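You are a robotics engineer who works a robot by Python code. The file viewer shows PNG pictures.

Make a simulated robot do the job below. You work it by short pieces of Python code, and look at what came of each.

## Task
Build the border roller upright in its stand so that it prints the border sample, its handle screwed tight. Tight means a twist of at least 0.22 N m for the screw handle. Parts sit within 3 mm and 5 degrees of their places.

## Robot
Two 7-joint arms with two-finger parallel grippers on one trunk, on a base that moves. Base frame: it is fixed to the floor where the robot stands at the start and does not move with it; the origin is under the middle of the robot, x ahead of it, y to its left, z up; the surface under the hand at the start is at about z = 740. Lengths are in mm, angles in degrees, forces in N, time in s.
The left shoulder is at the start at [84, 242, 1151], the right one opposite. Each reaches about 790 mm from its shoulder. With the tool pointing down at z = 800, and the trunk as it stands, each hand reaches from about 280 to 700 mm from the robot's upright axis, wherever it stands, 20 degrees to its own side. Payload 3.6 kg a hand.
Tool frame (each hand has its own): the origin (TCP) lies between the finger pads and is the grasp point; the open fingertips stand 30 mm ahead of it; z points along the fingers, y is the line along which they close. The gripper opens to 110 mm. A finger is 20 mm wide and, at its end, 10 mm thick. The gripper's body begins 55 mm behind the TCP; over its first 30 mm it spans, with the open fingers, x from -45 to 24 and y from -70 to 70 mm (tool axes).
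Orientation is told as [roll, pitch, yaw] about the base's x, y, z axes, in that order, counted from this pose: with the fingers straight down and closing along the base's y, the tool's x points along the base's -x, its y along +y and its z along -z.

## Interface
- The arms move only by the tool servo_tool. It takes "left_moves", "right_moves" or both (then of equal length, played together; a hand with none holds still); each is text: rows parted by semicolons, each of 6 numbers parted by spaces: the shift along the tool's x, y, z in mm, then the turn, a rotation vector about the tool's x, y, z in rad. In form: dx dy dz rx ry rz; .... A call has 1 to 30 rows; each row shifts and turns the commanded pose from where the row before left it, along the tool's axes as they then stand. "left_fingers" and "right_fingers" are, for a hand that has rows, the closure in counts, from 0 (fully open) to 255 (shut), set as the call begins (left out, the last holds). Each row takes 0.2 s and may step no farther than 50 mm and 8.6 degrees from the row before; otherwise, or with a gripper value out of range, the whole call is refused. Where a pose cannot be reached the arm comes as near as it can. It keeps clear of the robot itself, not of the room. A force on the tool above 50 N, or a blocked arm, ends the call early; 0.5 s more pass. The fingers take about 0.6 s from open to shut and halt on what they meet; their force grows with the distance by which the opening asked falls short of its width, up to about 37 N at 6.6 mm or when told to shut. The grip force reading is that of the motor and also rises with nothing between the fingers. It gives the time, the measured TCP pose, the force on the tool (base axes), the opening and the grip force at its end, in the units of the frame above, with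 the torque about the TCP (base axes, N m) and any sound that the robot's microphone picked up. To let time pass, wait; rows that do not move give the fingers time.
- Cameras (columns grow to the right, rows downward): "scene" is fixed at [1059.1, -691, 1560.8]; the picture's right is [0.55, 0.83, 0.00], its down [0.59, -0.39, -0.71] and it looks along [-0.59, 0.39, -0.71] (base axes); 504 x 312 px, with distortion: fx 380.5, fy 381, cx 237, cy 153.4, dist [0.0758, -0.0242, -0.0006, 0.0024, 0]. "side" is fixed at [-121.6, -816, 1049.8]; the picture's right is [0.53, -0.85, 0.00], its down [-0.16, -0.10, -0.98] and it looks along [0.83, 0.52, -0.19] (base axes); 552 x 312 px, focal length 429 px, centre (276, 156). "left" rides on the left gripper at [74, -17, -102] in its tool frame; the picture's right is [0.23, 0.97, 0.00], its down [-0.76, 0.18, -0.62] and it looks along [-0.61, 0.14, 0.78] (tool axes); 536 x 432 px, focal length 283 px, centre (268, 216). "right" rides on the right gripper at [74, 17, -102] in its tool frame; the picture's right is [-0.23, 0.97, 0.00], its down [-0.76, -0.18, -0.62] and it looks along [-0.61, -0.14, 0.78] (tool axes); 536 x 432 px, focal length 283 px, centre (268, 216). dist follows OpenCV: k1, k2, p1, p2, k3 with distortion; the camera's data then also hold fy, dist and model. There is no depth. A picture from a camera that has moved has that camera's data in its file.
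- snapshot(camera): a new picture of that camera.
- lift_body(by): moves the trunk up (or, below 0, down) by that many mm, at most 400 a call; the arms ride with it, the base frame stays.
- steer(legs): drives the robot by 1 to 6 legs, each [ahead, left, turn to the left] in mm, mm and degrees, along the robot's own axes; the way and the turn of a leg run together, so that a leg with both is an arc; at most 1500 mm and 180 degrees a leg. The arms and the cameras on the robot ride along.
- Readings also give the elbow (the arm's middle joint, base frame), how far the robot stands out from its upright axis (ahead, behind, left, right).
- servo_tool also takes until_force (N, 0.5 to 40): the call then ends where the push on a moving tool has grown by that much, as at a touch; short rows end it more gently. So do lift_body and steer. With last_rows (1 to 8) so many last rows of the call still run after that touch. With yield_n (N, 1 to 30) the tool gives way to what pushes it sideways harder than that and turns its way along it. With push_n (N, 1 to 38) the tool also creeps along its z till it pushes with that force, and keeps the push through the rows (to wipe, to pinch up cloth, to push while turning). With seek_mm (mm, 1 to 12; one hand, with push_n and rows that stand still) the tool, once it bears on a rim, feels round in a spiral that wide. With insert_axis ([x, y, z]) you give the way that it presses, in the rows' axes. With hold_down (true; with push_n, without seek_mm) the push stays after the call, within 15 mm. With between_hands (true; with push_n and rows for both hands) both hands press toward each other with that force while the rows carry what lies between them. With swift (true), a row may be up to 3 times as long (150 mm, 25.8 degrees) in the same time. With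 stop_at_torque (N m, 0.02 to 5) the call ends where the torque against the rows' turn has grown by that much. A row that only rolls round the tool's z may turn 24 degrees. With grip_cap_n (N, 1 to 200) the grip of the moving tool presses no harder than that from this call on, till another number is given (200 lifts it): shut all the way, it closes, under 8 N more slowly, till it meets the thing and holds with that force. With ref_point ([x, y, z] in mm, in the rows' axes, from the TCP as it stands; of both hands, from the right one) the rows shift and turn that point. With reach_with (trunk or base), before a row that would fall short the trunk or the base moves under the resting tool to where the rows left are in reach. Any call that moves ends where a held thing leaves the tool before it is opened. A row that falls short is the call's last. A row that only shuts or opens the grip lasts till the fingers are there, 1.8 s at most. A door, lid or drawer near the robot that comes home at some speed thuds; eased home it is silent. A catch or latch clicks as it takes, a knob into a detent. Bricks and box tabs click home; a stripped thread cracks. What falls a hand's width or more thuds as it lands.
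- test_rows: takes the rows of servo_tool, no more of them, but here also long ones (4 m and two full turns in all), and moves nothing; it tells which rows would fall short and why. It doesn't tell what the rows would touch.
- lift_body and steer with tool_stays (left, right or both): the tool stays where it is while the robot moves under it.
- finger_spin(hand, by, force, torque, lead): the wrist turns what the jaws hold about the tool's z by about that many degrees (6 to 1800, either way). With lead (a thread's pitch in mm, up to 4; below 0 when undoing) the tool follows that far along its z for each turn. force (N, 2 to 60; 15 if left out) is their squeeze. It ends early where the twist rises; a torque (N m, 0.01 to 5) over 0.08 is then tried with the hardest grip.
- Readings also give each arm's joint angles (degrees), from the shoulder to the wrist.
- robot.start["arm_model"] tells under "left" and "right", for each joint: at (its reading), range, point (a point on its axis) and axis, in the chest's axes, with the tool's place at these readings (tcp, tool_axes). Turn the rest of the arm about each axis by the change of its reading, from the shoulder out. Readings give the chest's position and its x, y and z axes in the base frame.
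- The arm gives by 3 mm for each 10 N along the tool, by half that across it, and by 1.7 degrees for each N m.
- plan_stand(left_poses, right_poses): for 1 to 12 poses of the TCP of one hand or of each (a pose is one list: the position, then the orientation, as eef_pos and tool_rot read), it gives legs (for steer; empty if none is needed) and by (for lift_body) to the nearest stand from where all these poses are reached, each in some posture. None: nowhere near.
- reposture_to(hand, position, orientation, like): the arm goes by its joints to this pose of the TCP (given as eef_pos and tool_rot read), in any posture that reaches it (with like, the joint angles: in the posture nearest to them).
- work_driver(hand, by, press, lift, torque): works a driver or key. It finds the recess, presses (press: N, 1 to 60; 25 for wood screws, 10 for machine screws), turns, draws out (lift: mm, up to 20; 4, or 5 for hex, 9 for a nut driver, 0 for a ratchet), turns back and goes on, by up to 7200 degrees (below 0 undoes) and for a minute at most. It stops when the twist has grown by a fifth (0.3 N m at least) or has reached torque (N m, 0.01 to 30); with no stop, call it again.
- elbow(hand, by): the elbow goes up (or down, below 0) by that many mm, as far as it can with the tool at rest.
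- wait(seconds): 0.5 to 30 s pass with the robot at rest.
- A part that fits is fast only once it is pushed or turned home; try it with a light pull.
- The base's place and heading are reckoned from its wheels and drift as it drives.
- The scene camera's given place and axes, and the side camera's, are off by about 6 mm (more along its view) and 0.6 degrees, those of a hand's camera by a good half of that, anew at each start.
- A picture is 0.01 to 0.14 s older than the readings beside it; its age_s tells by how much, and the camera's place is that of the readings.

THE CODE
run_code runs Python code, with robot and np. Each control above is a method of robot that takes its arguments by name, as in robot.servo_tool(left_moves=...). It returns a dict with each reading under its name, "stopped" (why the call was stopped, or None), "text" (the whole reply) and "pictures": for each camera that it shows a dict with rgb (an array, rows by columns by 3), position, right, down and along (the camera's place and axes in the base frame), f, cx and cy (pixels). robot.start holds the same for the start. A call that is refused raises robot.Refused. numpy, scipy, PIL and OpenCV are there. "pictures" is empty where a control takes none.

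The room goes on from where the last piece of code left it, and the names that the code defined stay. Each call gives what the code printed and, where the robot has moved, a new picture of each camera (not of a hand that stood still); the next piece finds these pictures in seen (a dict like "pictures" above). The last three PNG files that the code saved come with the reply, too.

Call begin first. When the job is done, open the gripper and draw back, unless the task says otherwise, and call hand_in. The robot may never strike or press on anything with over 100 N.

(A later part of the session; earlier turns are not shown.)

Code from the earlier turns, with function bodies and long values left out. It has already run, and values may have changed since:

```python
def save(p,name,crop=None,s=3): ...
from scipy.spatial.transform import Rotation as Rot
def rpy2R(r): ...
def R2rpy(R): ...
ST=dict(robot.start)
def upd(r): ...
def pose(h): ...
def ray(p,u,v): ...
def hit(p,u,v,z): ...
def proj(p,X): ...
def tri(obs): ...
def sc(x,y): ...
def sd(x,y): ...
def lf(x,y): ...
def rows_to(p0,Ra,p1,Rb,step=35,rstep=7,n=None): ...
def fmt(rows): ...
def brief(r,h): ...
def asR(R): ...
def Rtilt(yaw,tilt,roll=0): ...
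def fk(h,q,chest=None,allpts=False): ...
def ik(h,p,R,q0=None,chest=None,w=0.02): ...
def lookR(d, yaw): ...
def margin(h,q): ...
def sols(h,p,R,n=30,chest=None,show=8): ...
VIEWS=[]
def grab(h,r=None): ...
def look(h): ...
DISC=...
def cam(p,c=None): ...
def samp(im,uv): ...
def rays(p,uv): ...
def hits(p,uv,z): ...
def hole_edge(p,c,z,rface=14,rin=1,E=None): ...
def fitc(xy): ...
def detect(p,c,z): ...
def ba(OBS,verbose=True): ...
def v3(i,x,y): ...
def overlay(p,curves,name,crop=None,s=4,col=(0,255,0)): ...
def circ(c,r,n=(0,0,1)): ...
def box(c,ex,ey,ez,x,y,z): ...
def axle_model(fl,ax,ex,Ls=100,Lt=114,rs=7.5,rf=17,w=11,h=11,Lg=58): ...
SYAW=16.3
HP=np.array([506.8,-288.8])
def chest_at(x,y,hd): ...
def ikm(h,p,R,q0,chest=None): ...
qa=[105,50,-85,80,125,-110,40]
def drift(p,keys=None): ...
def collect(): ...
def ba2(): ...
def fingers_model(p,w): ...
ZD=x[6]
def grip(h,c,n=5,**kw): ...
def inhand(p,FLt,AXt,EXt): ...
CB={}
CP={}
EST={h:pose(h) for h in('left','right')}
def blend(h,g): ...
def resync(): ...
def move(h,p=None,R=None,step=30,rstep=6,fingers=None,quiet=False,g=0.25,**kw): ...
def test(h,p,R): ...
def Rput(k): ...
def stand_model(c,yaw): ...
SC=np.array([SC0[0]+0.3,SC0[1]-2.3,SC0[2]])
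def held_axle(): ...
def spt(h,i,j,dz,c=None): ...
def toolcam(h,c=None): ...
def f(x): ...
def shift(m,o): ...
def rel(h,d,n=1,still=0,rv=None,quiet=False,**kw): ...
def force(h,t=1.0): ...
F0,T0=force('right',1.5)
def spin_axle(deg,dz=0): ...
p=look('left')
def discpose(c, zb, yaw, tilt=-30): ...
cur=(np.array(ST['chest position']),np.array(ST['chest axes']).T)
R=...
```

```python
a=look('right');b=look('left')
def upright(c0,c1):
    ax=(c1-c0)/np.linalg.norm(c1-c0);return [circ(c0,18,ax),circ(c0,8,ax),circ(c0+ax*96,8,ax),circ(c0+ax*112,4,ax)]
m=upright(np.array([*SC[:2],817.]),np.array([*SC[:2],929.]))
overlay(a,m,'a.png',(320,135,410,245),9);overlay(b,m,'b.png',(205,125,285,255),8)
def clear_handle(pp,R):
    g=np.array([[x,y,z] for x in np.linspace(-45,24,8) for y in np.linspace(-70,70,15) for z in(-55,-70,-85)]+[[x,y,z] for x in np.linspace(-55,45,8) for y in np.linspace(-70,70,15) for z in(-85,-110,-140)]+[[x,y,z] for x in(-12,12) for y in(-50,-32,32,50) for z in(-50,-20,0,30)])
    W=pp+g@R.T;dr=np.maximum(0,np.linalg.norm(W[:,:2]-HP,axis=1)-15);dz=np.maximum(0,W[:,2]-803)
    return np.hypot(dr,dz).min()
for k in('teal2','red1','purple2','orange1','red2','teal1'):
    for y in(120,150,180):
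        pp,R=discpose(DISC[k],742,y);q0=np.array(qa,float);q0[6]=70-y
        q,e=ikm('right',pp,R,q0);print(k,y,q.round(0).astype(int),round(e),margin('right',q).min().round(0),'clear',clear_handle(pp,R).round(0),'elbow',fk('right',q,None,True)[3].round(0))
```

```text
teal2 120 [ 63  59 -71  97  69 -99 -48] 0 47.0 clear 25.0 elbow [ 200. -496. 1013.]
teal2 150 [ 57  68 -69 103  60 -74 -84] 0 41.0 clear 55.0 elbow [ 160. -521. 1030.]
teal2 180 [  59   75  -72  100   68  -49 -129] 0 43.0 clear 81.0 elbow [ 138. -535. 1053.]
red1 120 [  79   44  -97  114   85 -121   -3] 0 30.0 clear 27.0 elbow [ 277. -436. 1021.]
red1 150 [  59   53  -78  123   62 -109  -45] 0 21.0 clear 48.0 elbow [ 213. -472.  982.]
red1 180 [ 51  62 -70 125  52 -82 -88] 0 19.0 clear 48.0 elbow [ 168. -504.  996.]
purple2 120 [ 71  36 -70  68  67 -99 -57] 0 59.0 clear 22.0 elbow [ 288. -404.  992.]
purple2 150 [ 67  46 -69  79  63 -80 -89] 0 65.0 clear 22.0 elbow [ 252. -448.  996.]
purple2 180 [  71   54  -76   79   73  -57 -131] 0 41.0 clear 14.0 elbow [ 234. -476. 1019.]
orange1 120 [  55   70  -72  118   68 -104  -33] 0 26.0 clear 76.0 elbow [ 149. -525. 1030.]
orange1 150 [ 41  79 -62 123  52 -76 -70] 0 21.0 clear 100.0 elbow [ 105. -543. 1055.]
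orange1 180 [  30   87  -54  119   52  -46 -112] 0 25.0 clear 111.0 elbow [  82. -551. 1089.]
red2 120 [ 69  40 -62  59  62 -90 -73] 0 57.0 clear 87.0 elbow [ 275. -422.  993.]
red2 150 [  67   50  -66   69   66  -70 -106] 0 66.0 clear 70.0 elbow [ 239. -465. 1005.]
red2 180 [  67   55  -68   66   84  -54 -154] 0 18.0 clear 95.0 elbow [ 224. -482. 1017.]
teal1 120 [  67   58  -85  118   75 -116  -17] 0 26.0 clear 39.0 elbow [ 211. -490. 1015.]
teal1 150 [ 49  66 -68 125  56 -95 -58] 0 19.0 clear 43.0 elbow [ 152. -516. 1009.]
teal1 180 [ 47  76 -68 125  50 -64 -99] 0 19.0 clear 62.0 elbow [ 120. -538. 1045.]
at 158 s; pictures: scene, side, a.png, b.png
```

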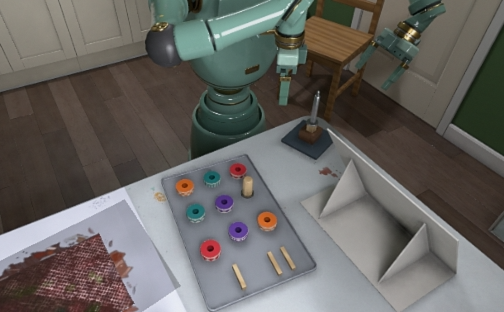

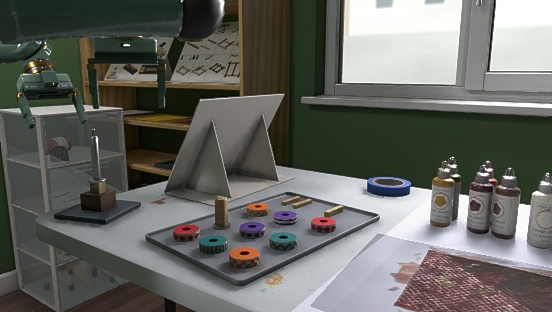

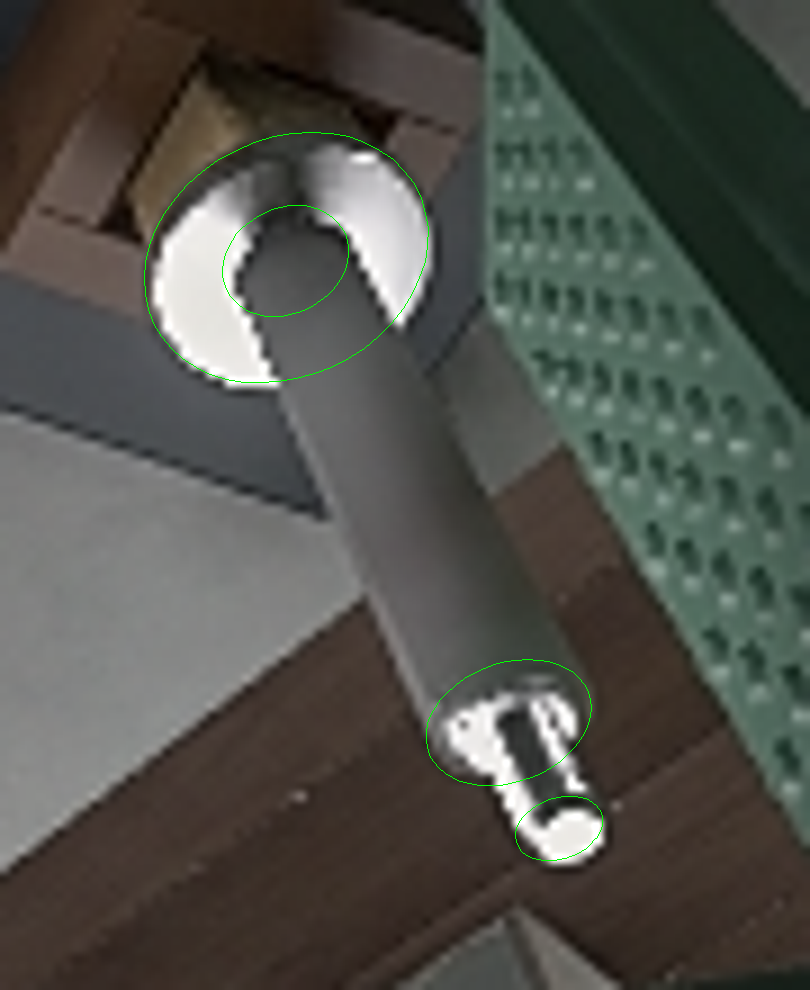

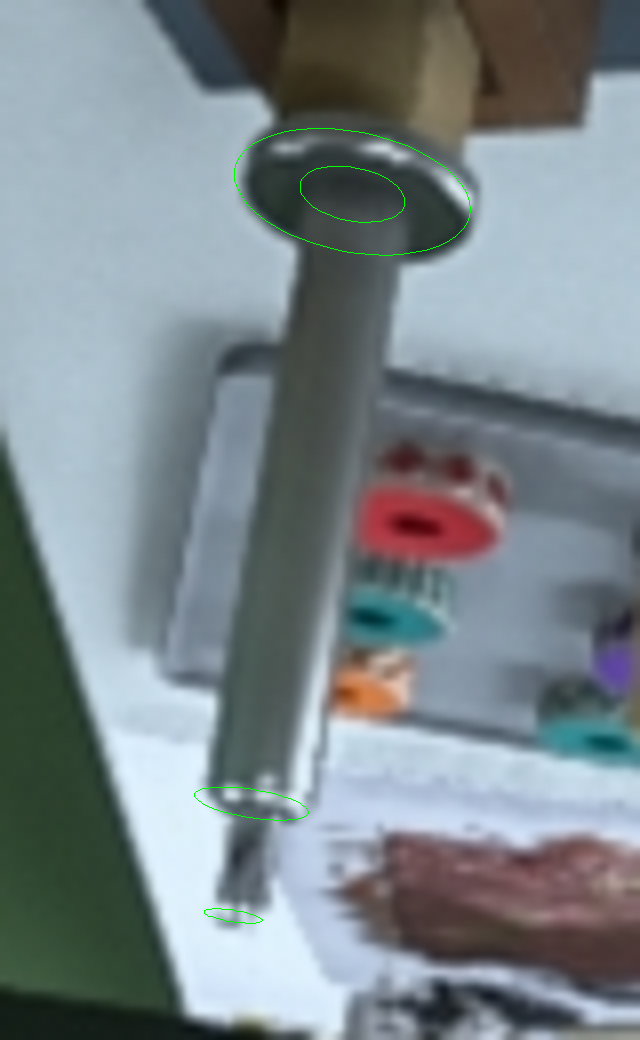

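```python
DR=np.array([0.36,-2.43])
def estcam(h,p):
    # the picture with the camera placed by my tracked tool pose
    tp,tR=EST[h];q=dict(p);q['position']=tp+tR@CP[h];q['right'],q['down'],q['along']=(tR@CB[h]).T;return q
def over_disc(k,yaw):
    pp,R=discpose(DISC[k]+DR,742,yaw)
    move('right',pp+[0,0,110],R,fingers=105,quiet=True)
    move('right',pp+[0,0,40],R,step=14,quiet=True)
    p=look('right');q=estcam('right',p)
    d=detect(q,DISC[k]+DR,ZD)
    print(k,'hole',None if d is None else (d[1],d[1]-DISC[k]-DR,round(d[2],2)),'EST-meas',EST['right'][0]-pose('right')[0],ST['right_joint angles'],ST['right_width'])
    if d is not None: overlay(q,[circ([*d[1],ZD],8.45),circ([*d[1],ZD],24),circ([*d[1],742],24)],'a.png',(130,20,410,260),4)
    return d
move('right',[450,-300,960],Rtilt(100,-10));print(ST['right_joint angles'])
d=over_disc('teal2',150)
```

```text
t=159.9 right [450.3, -301.8, 959.6] [0.0, 10.2, 100.2] F [-1.3, -0.2, -0.5] T [0.01, 0.04, -0.02] w 109.7 g 0.1 
[88.8, 54.0, -68.7, 109.7, 133.4, -141.1, 6.4]
teal2 hole (array([ 493.39, -444.87]), array([0.35, 0.31]), np.float64(8.32)) EST-meas [ 0.81  0.44 -0.89] [41.9, 66.3, -42.5, 106.8, 65.4, -87.3, -87.8] 64.6
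at 164 s; pictures: scene, right, side, a.png
```

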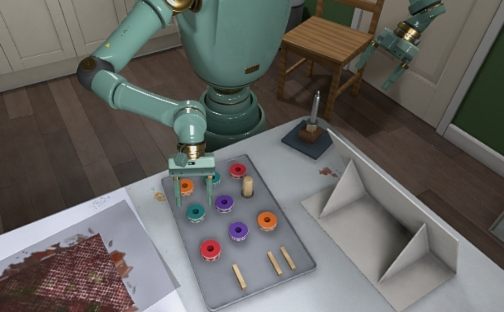

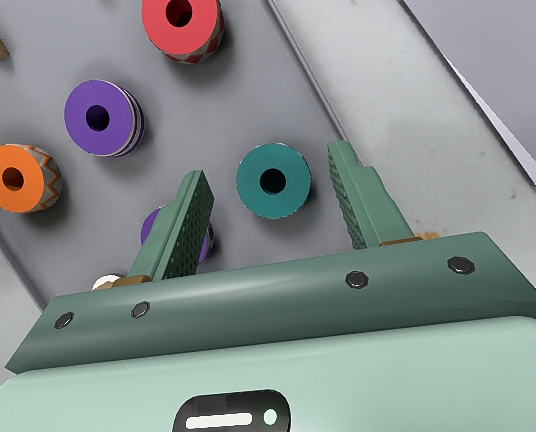

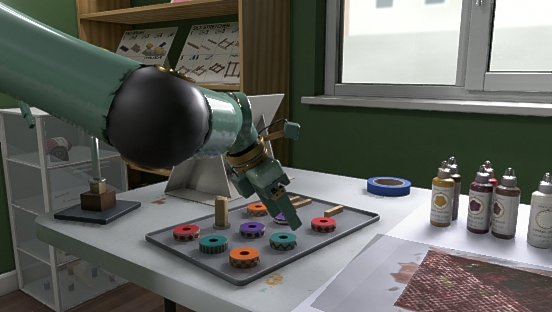

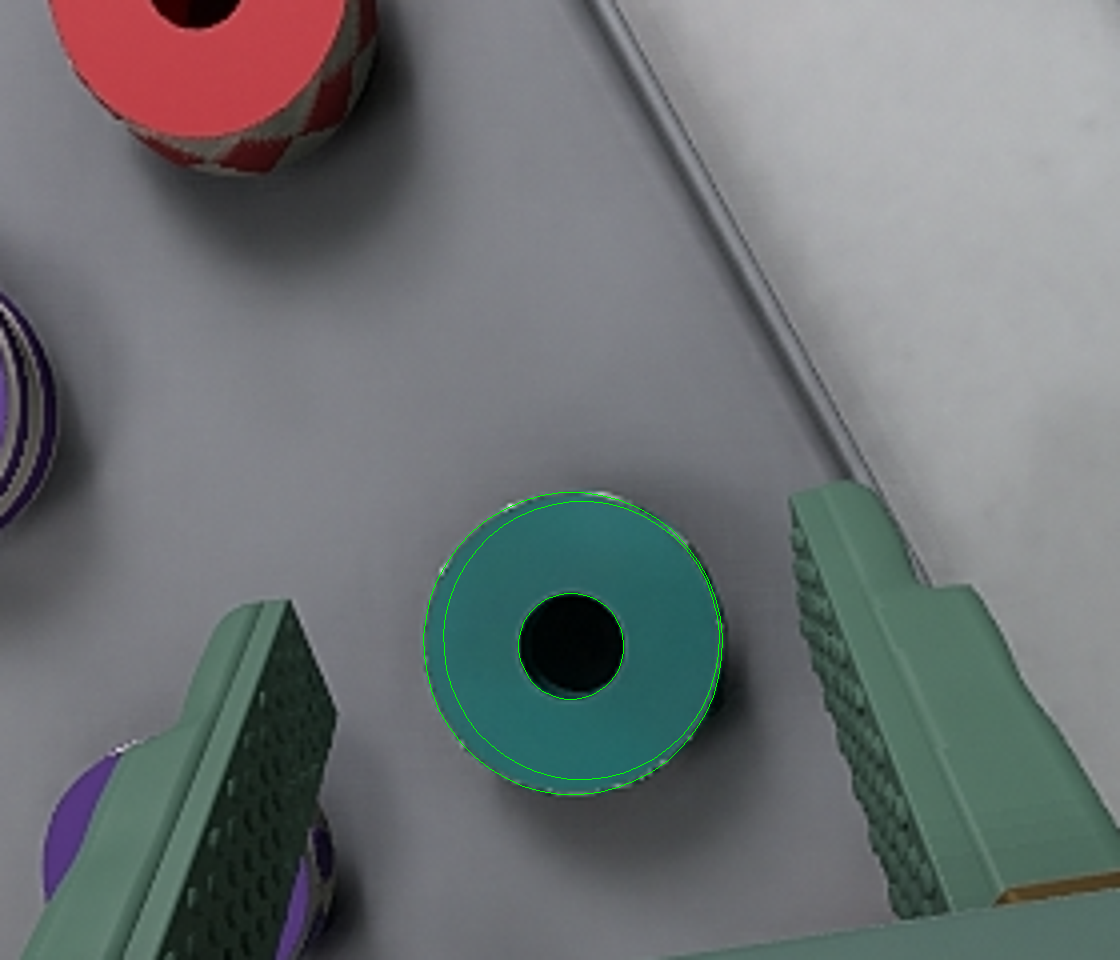

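```python
def take_disc(k,c,yaw):
    pp,R=discpose(c,742,yaw)
    r=move('right',pp+[0,0,19],R,step=5,until_force=4,quiet=True,g=0.1)
    if r['stopped']: return None
    p=look('right');d=detect(estcam('right',p),c,ZD)
    if d is None or np.linalg.norm(d[1]-c)>3: print('disc moved?',d and d[1]);return None
    c=d[1];pp,R=discpose(c,742,yaw)
    r=move('right',pp,R,step=3,until_force=4,g=0.1)
    if r['stopped']:
        if EST['right'][0][2]>pp[2]+3: return None
        rel('right',[0,0,1])
    grip('right',255,6,grip_cap_n=12);grip('right',255,3,grip_cap_n=28)
    if not 44<ST['right_width']<51: print('bad width');return None
    p=look('right');d=detect(estcam('right',p),c,ZD)
    tp,tR=EST['right'];H={'c':tR.T@(np.array([*d[1],ZD])-tp),'n':tR.T@np.array([0,0,1.]),'e':d[0]};print('in hand',H['c'],H['n'],'r',d[2])
    rel('right',[0,0,12],3,quiet=True);move('right',tp+[0,0,110],tR,step=20,quiet=True)
    p=look('right');tp,tR=EST['right'];cw=tp+tR@H['c'];d=detect(estcam('right',p),cw[:2],cw[2])
    print('lifted: shift',d[1]-cw[:2],'r',round(d[2],2),ST['right_width']);H['c']=tR.T@(np.array([*d[1],cw[2]])-tp);H['r']=d[2]
    return H
H=take_disc('teal2',d[1],150)
```

```text
t=167.7 right [483.7, -440.8, 774.9] [0.1, 29.7, 150.1] F [0.3, -0.1, 0.1] T [-0.05, 0.0, 0.02] w 64.6 g 0.0 
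t=170.3 right [483.2, -440.6, 775.1] [0.1, 29.7, 150.1] F [0.4, -1.5, 2.9] T [0.05, -0.02, -0.01] w 47.9 g 10.4 
t=171.2 right [483.2, -440.6, 775.1] [0.1, 29.7, 150.1] F [-1.2, -0.6, 1.4] T [0.01, 0.01, 0.01] w 47.6 g 24.5 
in hand [-0.39  0.19 19.23] [ 0.5   0.   -0.87] r 8.391943374397144
Traceback (most recent call last):
  File "code51", line 21, in <module>
    H=take_disc('teal2',d[1],150)
  File "code51", line 19, in take_disc
    print('lifted: shift',d[1]-cw[:2],'r',round(d[2],2),ST['right_width']);H['c']=tR.T@(np.array([*d[1],cw[2]])-tp);H['r']=d[2]
                          ~^^^
TypeError: 'NoneType' object is not subscriptable
at 175 s; pictures: scene, right, side
```

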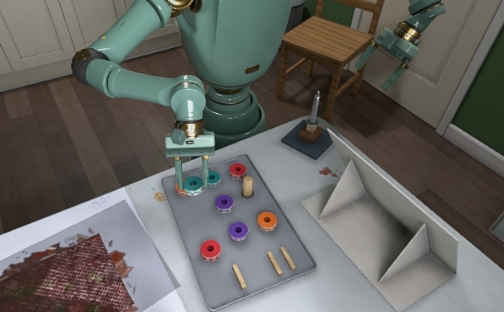

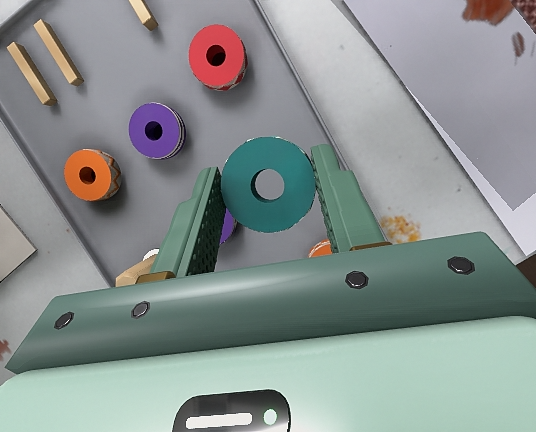

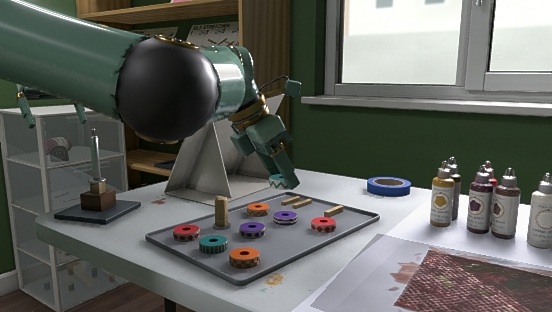

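```python
H={'c':np.array([-0.39,0.19,19.23]),'n':np.array([0.5,0,-0.866])}
TIP=np.array([435.5,-2.3,929.])
def disc_model(H):
    tp,tR=EST['right'];c=tp+tR@H['c'];n=tR@H['n'];return [circ(c,8.45,n),circ(c,24,n),circ(c-16*n,8.45,n)]
def held_pose(H,xy,zb,yaw=180):
    R=Rtilt(yaw,-30);n=R@H['n'];v=np.cross(n,[0,0,1.]);R=Rot.from_rotvec(v).as_matrix()@R
    return np.array([xy[0],xy[1],zb+16])-R@H['c'],R
def to_shaft(H):
    move('right',[450,-260,1000],Rtilt(170,-30),quiet=True)
    pp,R=held_pose(H,TIP,TIP[2]+30);move('right',pp,R,quiet=True)
    pp,R=held_pose(H,TIP,TIP[2]+5);r=move('right',pp,R,step=5,until_force=4)
    p=look('right');q=estcam('right',p)
    overlay(q,disc_model(H)+[circ(TIP,4),circ(TIP-[0,0,16],8)],'a.png',(213,130,323,240),9)
    print(ST['right_joint angles']);return q
overlay(estcam('right',VIEWS[-1]),disc_model(H),'b.png',(213,130,323,240),6)
q=to_shaft(H)
b=look('left');overlay(b,disc_model(H)+upright(np.array([*SC[:2],817.]),TIP),'c.png',(170,125,310,285),6)
```

```text
t=180.3 right [427.5, -2.2, 965.7] [-0.3, 29.9, -180.0] F [-0.2, 1.3, 0.0] T [0.02, -0.02, 0.0] w 47.6 g 24.0 
[90.7, 13.2, -77.8, 116.5, 104.6, -136.2, -35.7]
at 181 s; pictures: scene, right, side, b.png, a.png, c.png
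```

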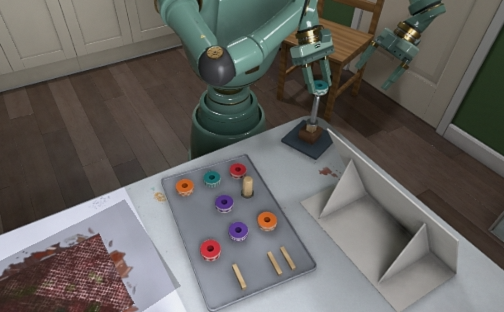

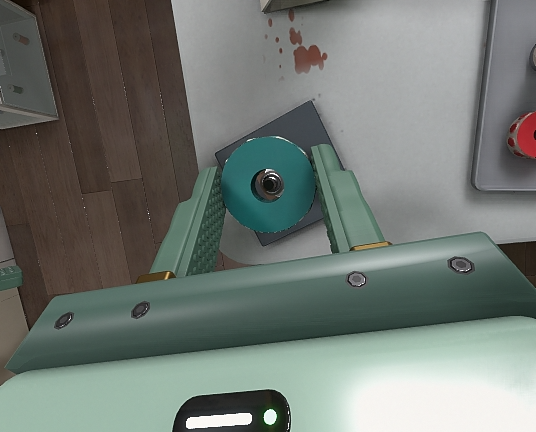

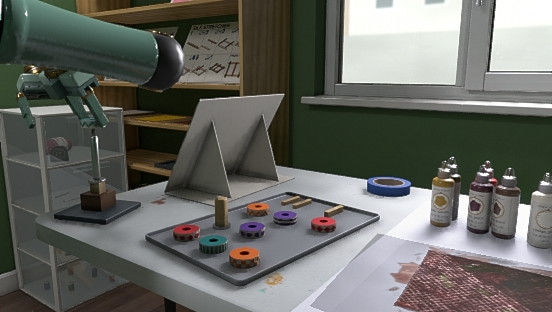

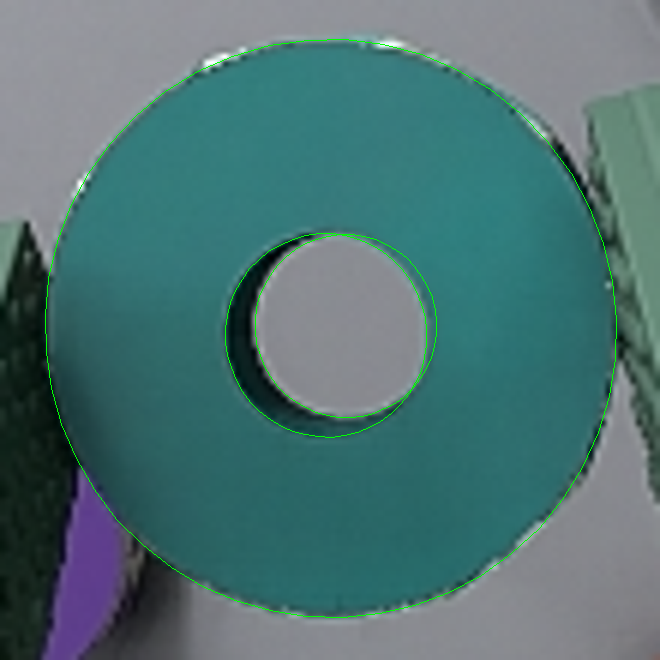

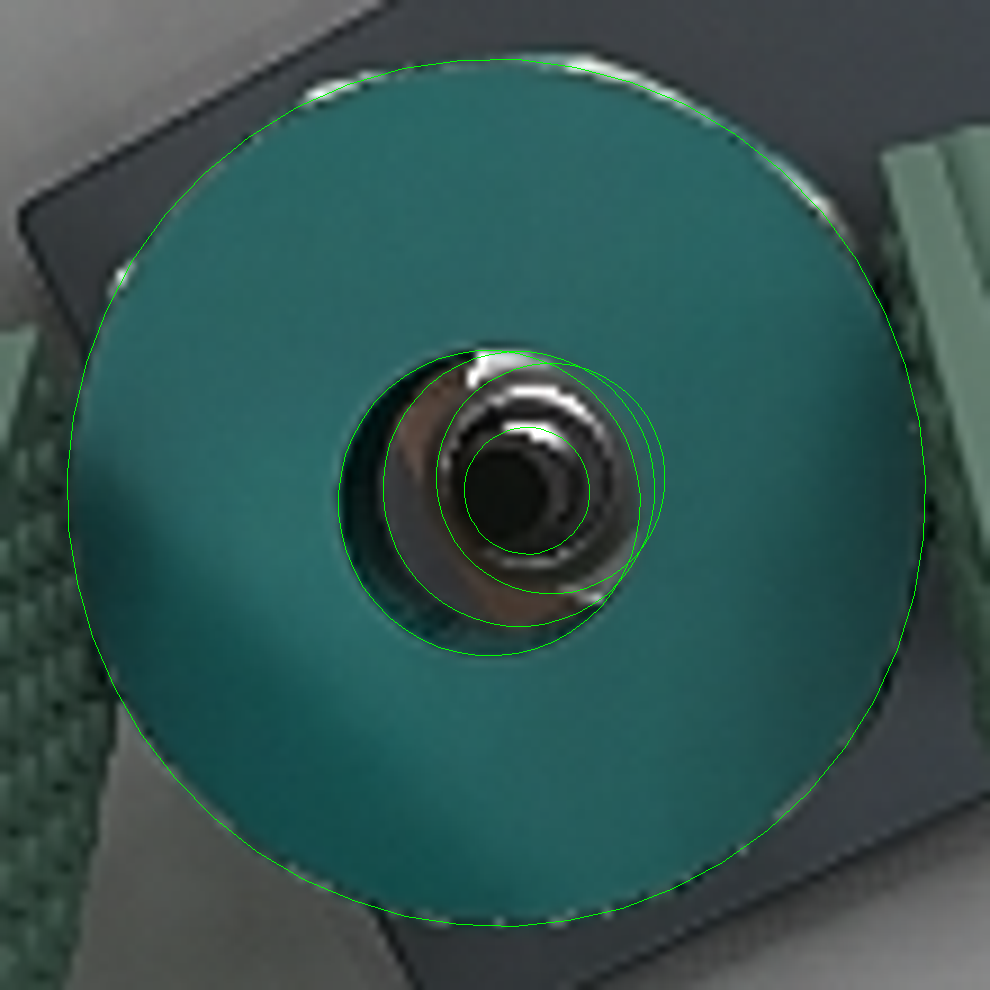

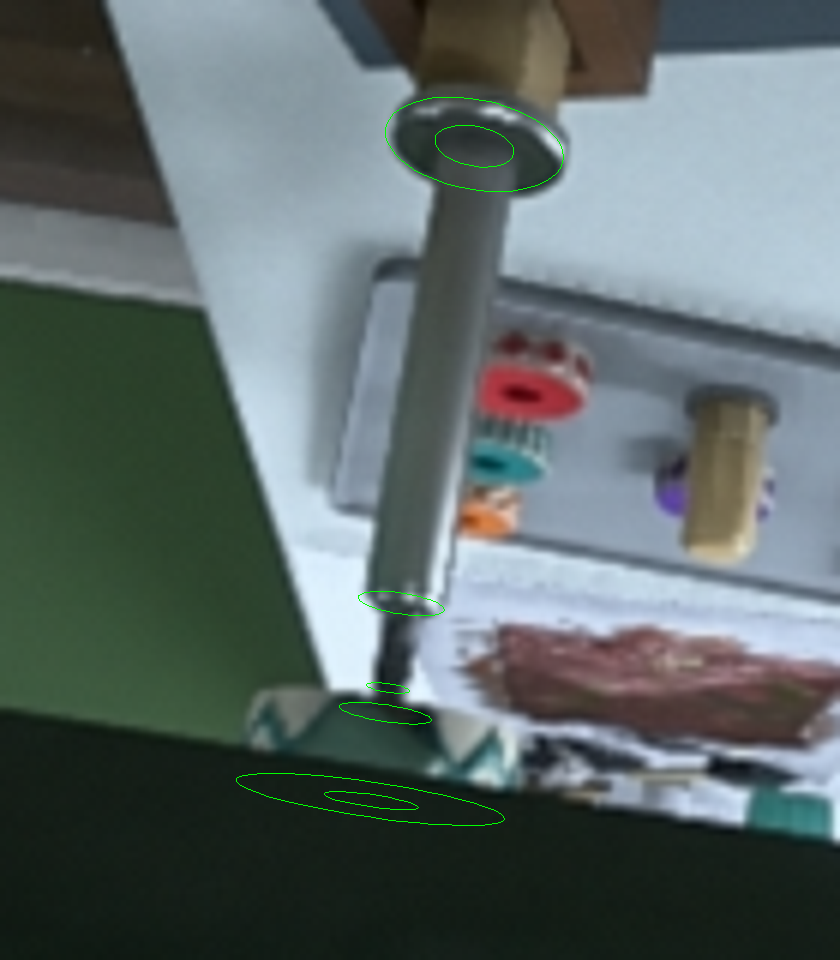

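```python
def shaft_from(q,x,y,z=None): 
    return hit(cam(q),213+x/9,130+y/9,TIP[2]-16 if z is None else z)
s1=shaft_from(q,531,477);print(s1,shaft_from(q,511,490,TIP[2]))
TIP=np.array([s1[0],s1[1],929.])
def thread(H,zb_end):
    pp,R=held_pose(H,TIP,TIP[2]+4);move('right',pp,R,step=2,quiet=True,g=0)
    F0,T0=force('right',0.5)
    pp,R=held_pose(H,TIP,TIP[2]-13);r=move('right',pp,R,step=4,until_force=4,g=0,quiet=True)
    if r['stopped']: return r
    pp,R=held_pose(H,TIP,max(zb_end+4,TIP[2]-36));r=move('right',pp,R,step=2,until_force=4,g=0)
    F,T=force('right',0.5);print('dF',F-F0)
    return r
r=thread(H,817)
p=look('right');overlay(estcam('right',p),disc_model(H)+[circ(TIP,4),circ(TIP-[0,0,16],8)],'a.png',(213,130,323,240),9)
b=look('left');overlay(b,disc_model(H)+upright(np.array([*SC[:2],817.]),TIP),'c.png',(170,125,310,285),6)
```

```text
[435.92  -1.01 913.  ] [435.76  -1.31 929.  ]
t=186.7 right [424.2, -1.1, 925.1] [-0.4, 29.9, -180.0] F [0.2, 0.0, 0.3] T [0.04, -0.01, -0.04] w 47.6 g 24.3 
dF [ 1.2  0.7 -0.5]
at 188 s; pictures: scene, right, side, a.png, c.png
```

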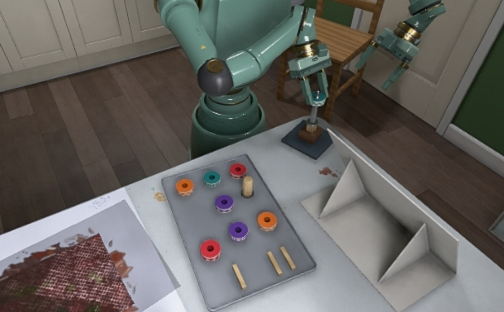

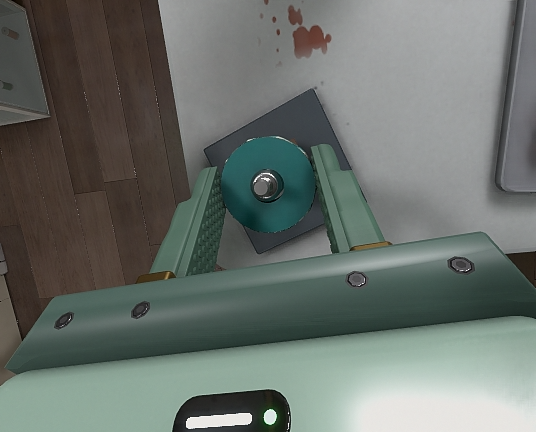

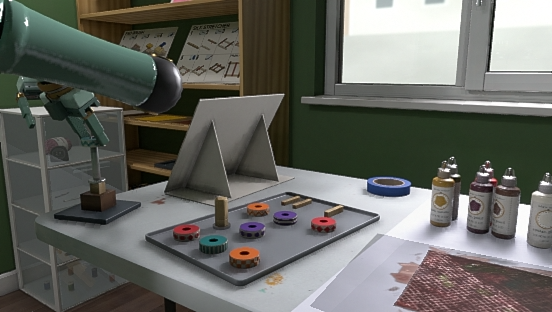

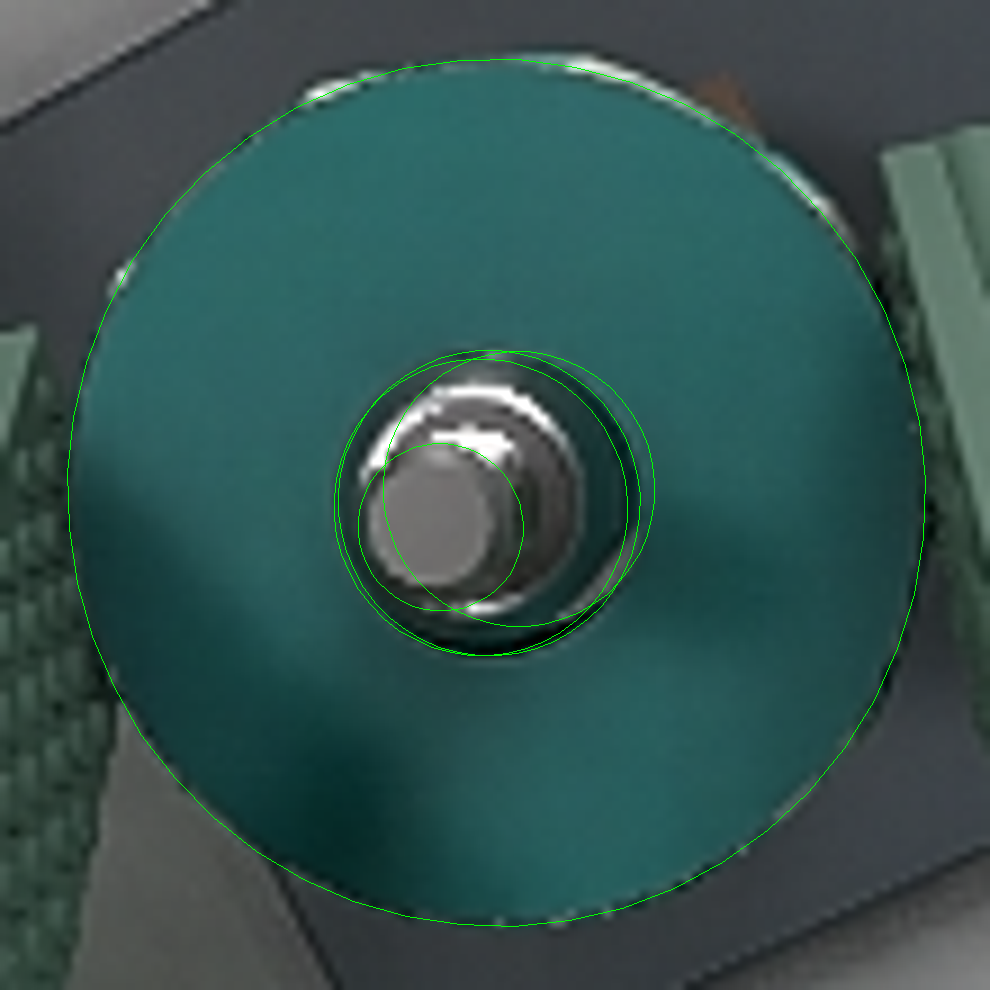

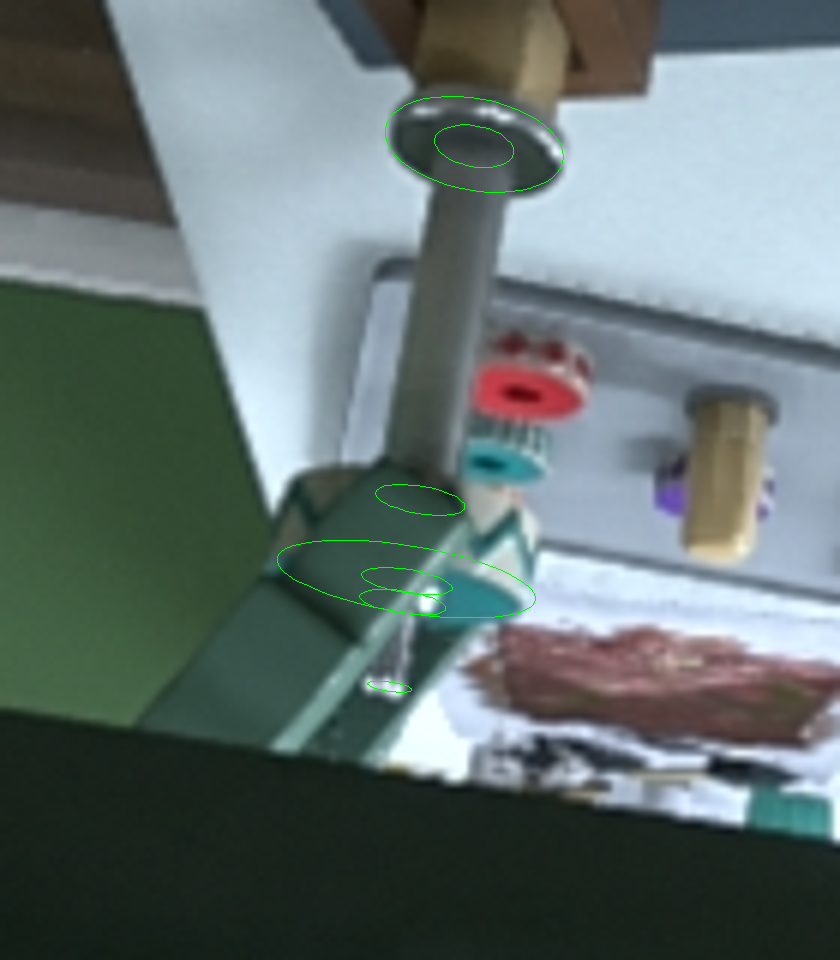

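```python
def lower(H,zb):
    z=(EST['right'][0]+EST['right'][1]@H['c'])[2]-16
    xy=lambda z:TIP[:2]+(np.array([435.2,-1.7])-TIP[:2])*np.clip((913-z)/96,0,1)
    if z>zb+6:
        pp,R=held_pose(H,xy(zb+5),zb+5);r=move('right',pp,R,step=4,until_force=5,g=0)
        if r['stopped']: return False
    pp,R=held_pose(H,xy(zb),zb-5);r=move('right',pp,R,step=1,until_force=4,g=0)
    z=(pose('right')[0]+pose('right')[1]@H['c'])[2]-16;print('disc bottom',z,'expected',zb)
    return bool(r['stopped']) and abs(z-zb)<3
def release():
    grip('right',105,4)
    p,R=EST['right'];move('right',p+[0,0,20],R,step=7,quiet=True,until_force=5)
    move('right',p+[-45,0,75],R,step=15,quiet=True)
    move('right',[390,-10,max(990,p[2]+80)],R,step=25,quiet=True)
ok=lower(H,817);print(ok)
if ok: release()
b=look('left');overlay(b,upright(np.array([*SC[:2],817.]),TIP),'c.png',(170,105,310,265),6)
```

```text
t=192.2 right [425.3, -3.0, 855.4] [-0.4, 29.9, -180.0] F [0.7, 0.0, 0.5] T [0.0, -0.04, 0.0] w 47.6 g 25.0 
t=194.4 right [425.0, -0.6, 850.2] [0.0, 30.1, -179.8] F [2.4, 0.2, 0.8] T [0.03, -0.05, 0.0] w 47.6 g 24.5 STOP:stopped in row 8 (right hand): the force on the tool changed by as much as was asked; the commanded pose now lies on the row's line, as far along as the tool got
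disc bottom 817.3675489949525 expected 817
True
t=195.5 right [423.9, -1.8, 850.8] [0.0, 30.0, -179.8] F [-0.4, -0.2, -0.4] T [0.01, -0.02, 0.04] w 64.7 g 0.0
at 200 s; pictures: scene, right, side, c.png
```

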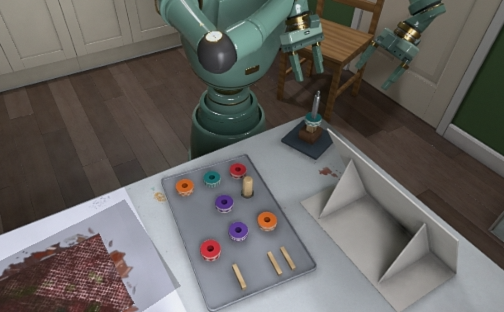

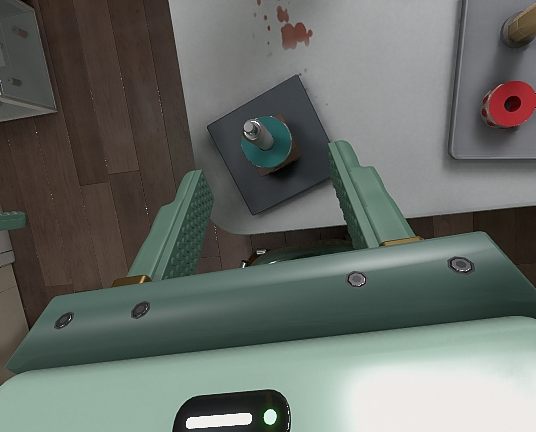

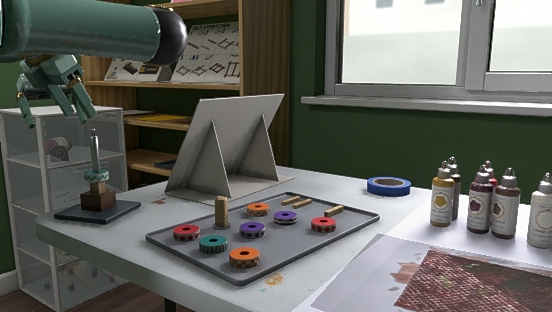

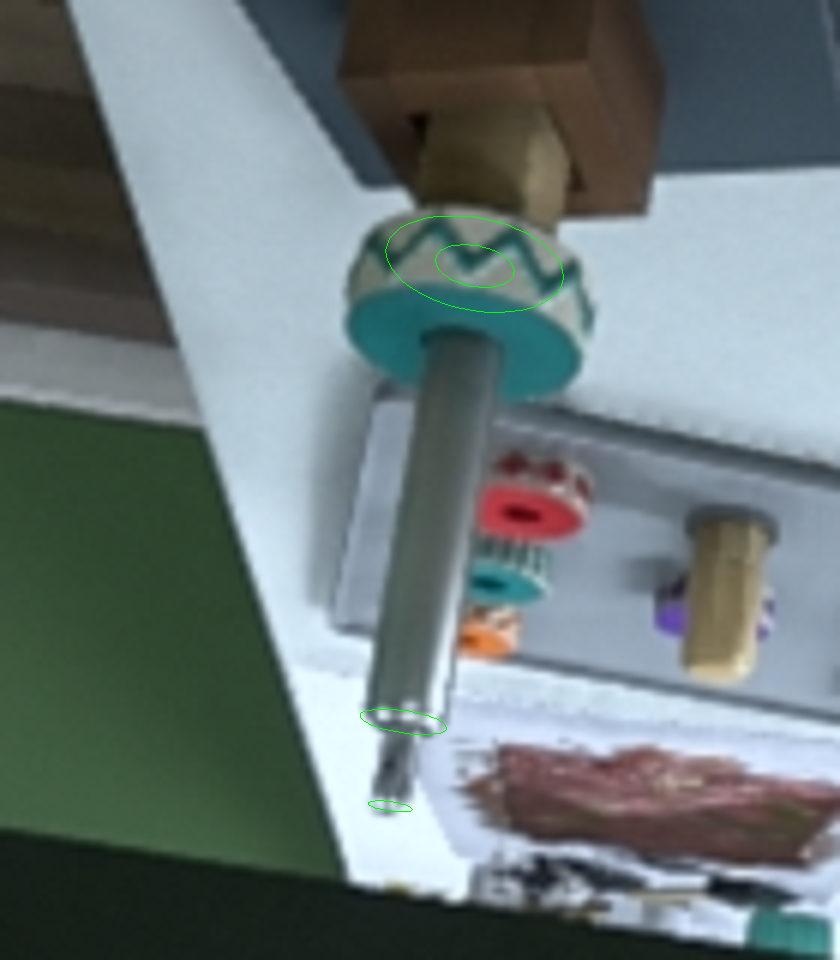

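```python
def take_disc(k,c,yaw):
    pp,R=discpose(c,742,yaw)
    r=move('right',pp+[0,0,19],R,step=5,until_force=4,quiet=True,g=0.1)
    if r['stopped']: return None
    p=look('right');d=detect(estcam('right',p),c,ZD)
    if d is None or np.linalg.norm(d[1]-c)>3: print('disc moved?',d and d[1]);return None
    c=d[1];pp,R=discpose(c,742,yaw)
    r=move('right',pp,R,step=3,until_force=4,g=0.1)
    if r['stopped']:
        if EST['right'][0][2]>pp[2]+3: return None
        rel('right',[0,0,1])
    grip('right',255,6,grip_cap_n=12);grip('right',255,3,grip_cap_n=28)
    if not 44<ST['right_width']<51: print('bad width');return None
    p=look('right');d=detect(estcam('right',p),c,ZD)
    tp,tR=EST['right'];H={'c':tR.T@(np.array([*d[1],ZD])-tp),'n':tR.T@np.array([0,0,1.])};print('in hand',H['c'],H['n'],'r',d[2])
    rel('right',[0,0,12],3,quiet=True);move('right',tp+[0,0,110],tR,step=20,quiet=True)
    return H
def fetch(k,yaw):
    move('right',[430,-220,990],Rtilt(165,-30),quiet=True)
    d=over_disc(k,yaw)
    if d is None: return None,None
    H=take_disc(k,d[1],yaw)
    if H is None: return None,None
    return H,to_shaft(H)
H,q=fetch('red1',150)
```

```text
red1 hole (array([ 429.46, -269.34]), array([-0.52,  0.82]), np.float64(8.32)) EST-meas [ 0.21  0.16 -0.46] [61.5, 54.3, -73.5, 127.2, 70.8, -116.6, -42.7] 64.7
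t=208.7 right [420.8, -264.6, 774.6] [0.2, 30.1, 149.9] F [0.3, 0.8, 0.4] T [0.02, 0.0, -0.04] w 64.7 g 0.1 
t=211.2 right [420.5, -264.3, 774.5] [0.0, 30.0, 149.8] F [-1.3, -0.8, 1.3] T [0.03, 0.0, -0.02] w 48.3 g 9.7 
t=211.9 right [420.6, -264.2, 774.5] [0.0, 30.0, 149.8] F [-0.9, -0.7, 1.8] T [0.0, -0.02, -0.02] w 48.2 g 25.3 
in hand [ 1.2   0.11 20.12] [ 0.5   0.   -0.87] r 8.38673155044166
t=220.6 right [425.9, -1.0, 965.2] [0.1, 30.1, -180.0] F [1.0, 0.1, 0.0] T [0.0, 0.05, -0.01] w 48.2 g 25.3 
[92.5, 12.9, -79.1, 116.7, 105.2, -135.3, -34.9]
at 221 s; pictures: scene, right, side, a.png
```

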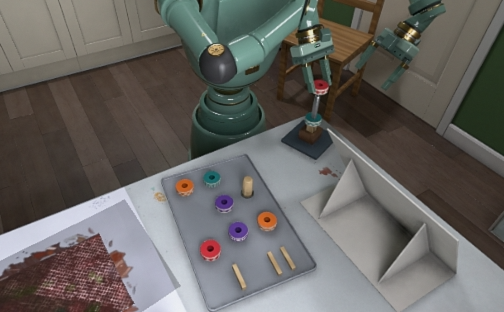

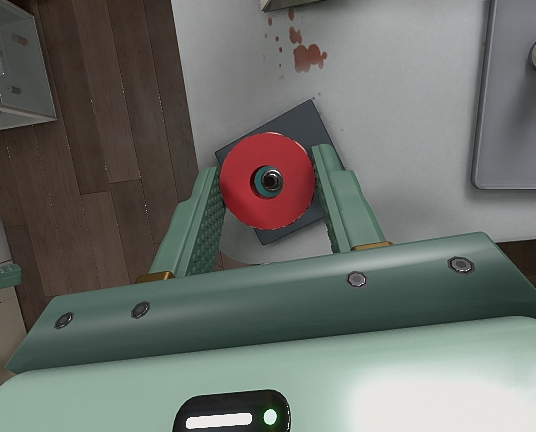

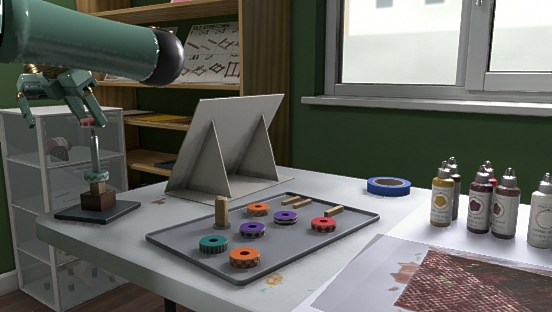

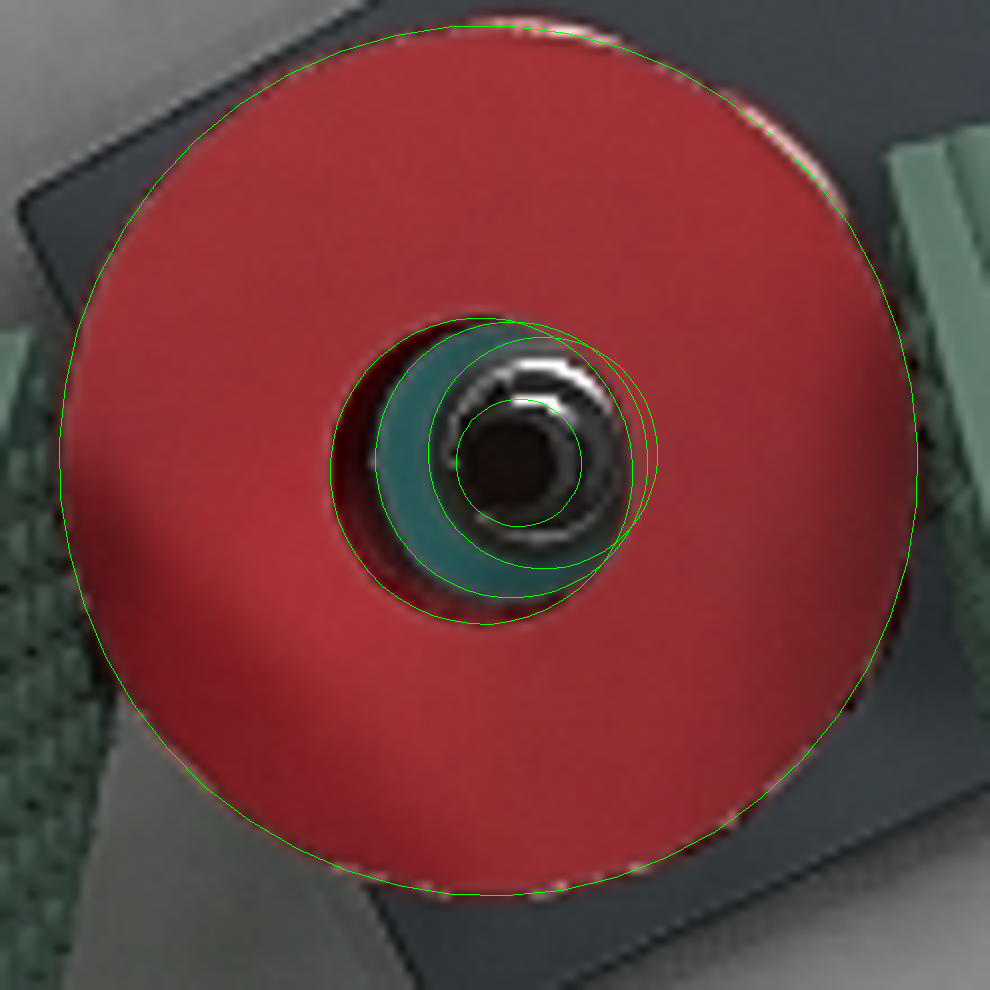

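```python
def place(H,q,x,y,zb):
    global TIP
    s1=shaft_from(q,x,y);print(s1);TIP=np.array([s1[0],s1[1],929.])
    r=thread(H,zb)
    if r['stopped']: return False
    ok=lower(H,zb)
    if ok: release()
    b=look('left');overlay(b,[],'c.png',(170,105,310,265),6)
    return ok
print(place(H,q,538,450,833.3))
```

```text
[436.26  -0.75 913.  ]
t=226.3 right [425.1, -1.1, 925.4] [0.0, 30.1, -180.0] F [-0.2, 0.0, -1.1] T [0.0, 0.01, -0.01] w 48.2 g 25.6 
dF [-0.7  0.4 -0.1]
t=230.1 right [424.4, -2.8, 870.3] [0.1, 30.1, -179.9] F [0.7, -0.1, -0.1] T [0.0, 0.02, 0.05] w 48.2 g 24.8 
t=232.1 right [424.1, -2.8, 866.1] [-0.1, 30.3, -179.9] F [0.7, 1.4, 2.9] T [0.07, -0.08, 0.03] w 48.2 g 24.9 STOP:stopped in row 8 (right hand): the force on the tool changed by as much as was asked; the commanded pose now lies on the row's line, as far along as the tool got
disc bottom 833.3329848482257 expected 833.3
t=233.3 right [424.2, -4.1, 866.2] [-0.1, 30.3, -179.9] F [-0.2, -1.0, 0.6] T [-0.04, 0.02, -0.01] w 65.2 g 0.1 
True
at 238 s; pictures: scene, right, side, c.png
```

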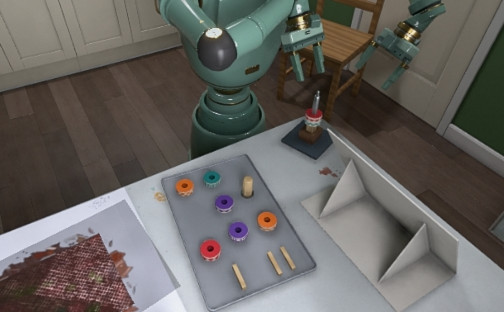

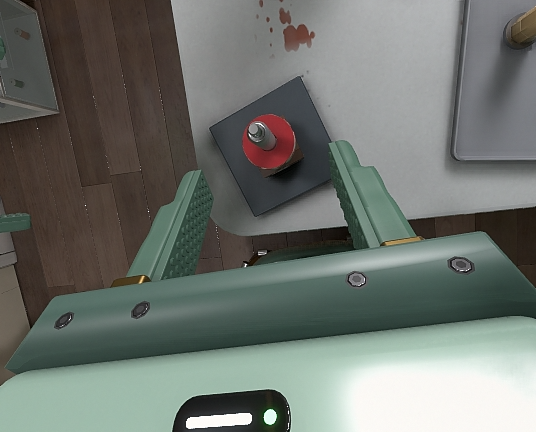

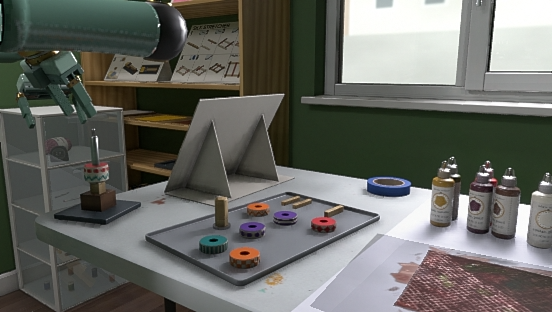

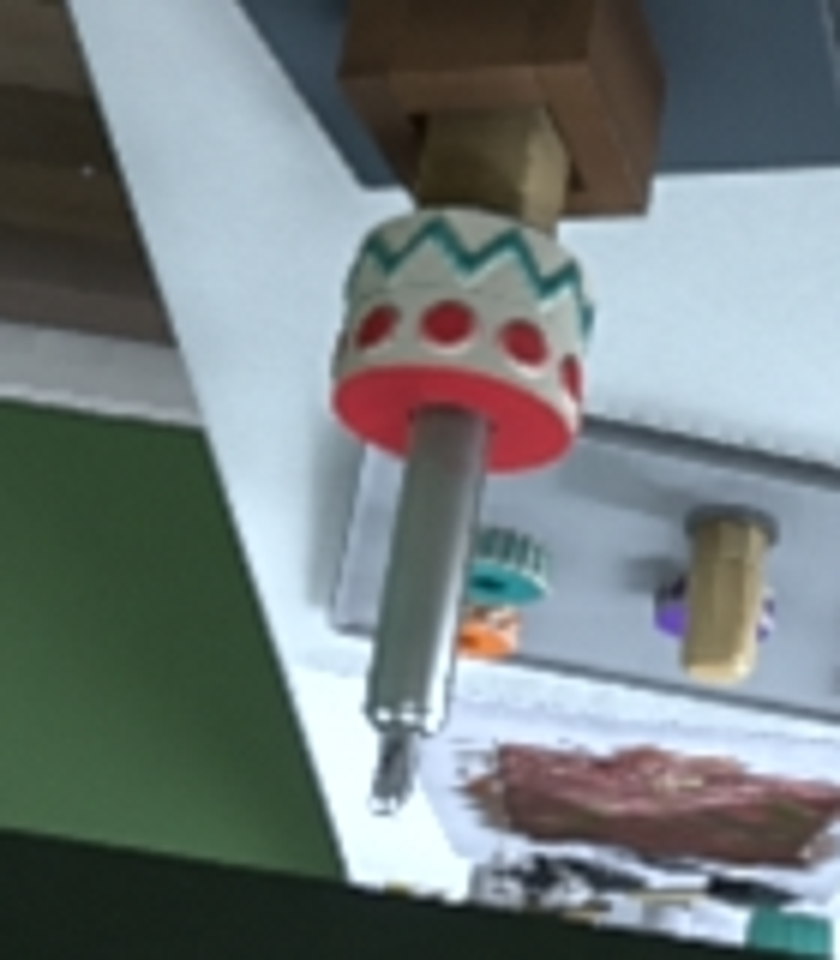

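```python
H,q=fetch('purple2',140)
```

```text
purple2 hole (array([ 599.32, -383.65]), array([-2.28,  0.9 ]), np.float64(8.47)) EST-meas [-2.28 -0.18  1.39] [68.7, 44.2, -63.3, 79.9, 66.4, -94.1, -78.1] 65.2
t=248.3 right [593.6, -378.1, 774.8] [0.2, 30.0, 140.3] F [-0.1, -0.6, 2.7] T [0.05, -0.08, -0.01] w 65.1 g 0.1 
t=250.8 right [593.6, -378.1, 774.7] [0.0, 30.3, 139.9] F [0.5, -1.1, 4.7] T [-0.06, -0.05, 0.0] w 49.3 g 10.7 
t=251.5 right [593.7, -378.2, 774.7] [0.0, 30.2, 139.8] F [-1.6, -0.6, 4.4] T [-0.02, -0.04, -0.01] w 48.7 g 24.8 
in hand [-0.28  0.14 19.29] [ 0.5   0.   -0.87] r 8.428245444351516
t=260.3 right [428.0, 0.3, 965.5] [-0.1, 30.1, -179.9] F [0.1, 1.0, -0.7] T [-0.03, 0.0, 0.02] w 48.7 g 24.9 
[93.2, 13.0, -80.1, 116.0, 104.1, -133.1, -36.2]
at 261 s; pictures: scene, right, side, a.png
```

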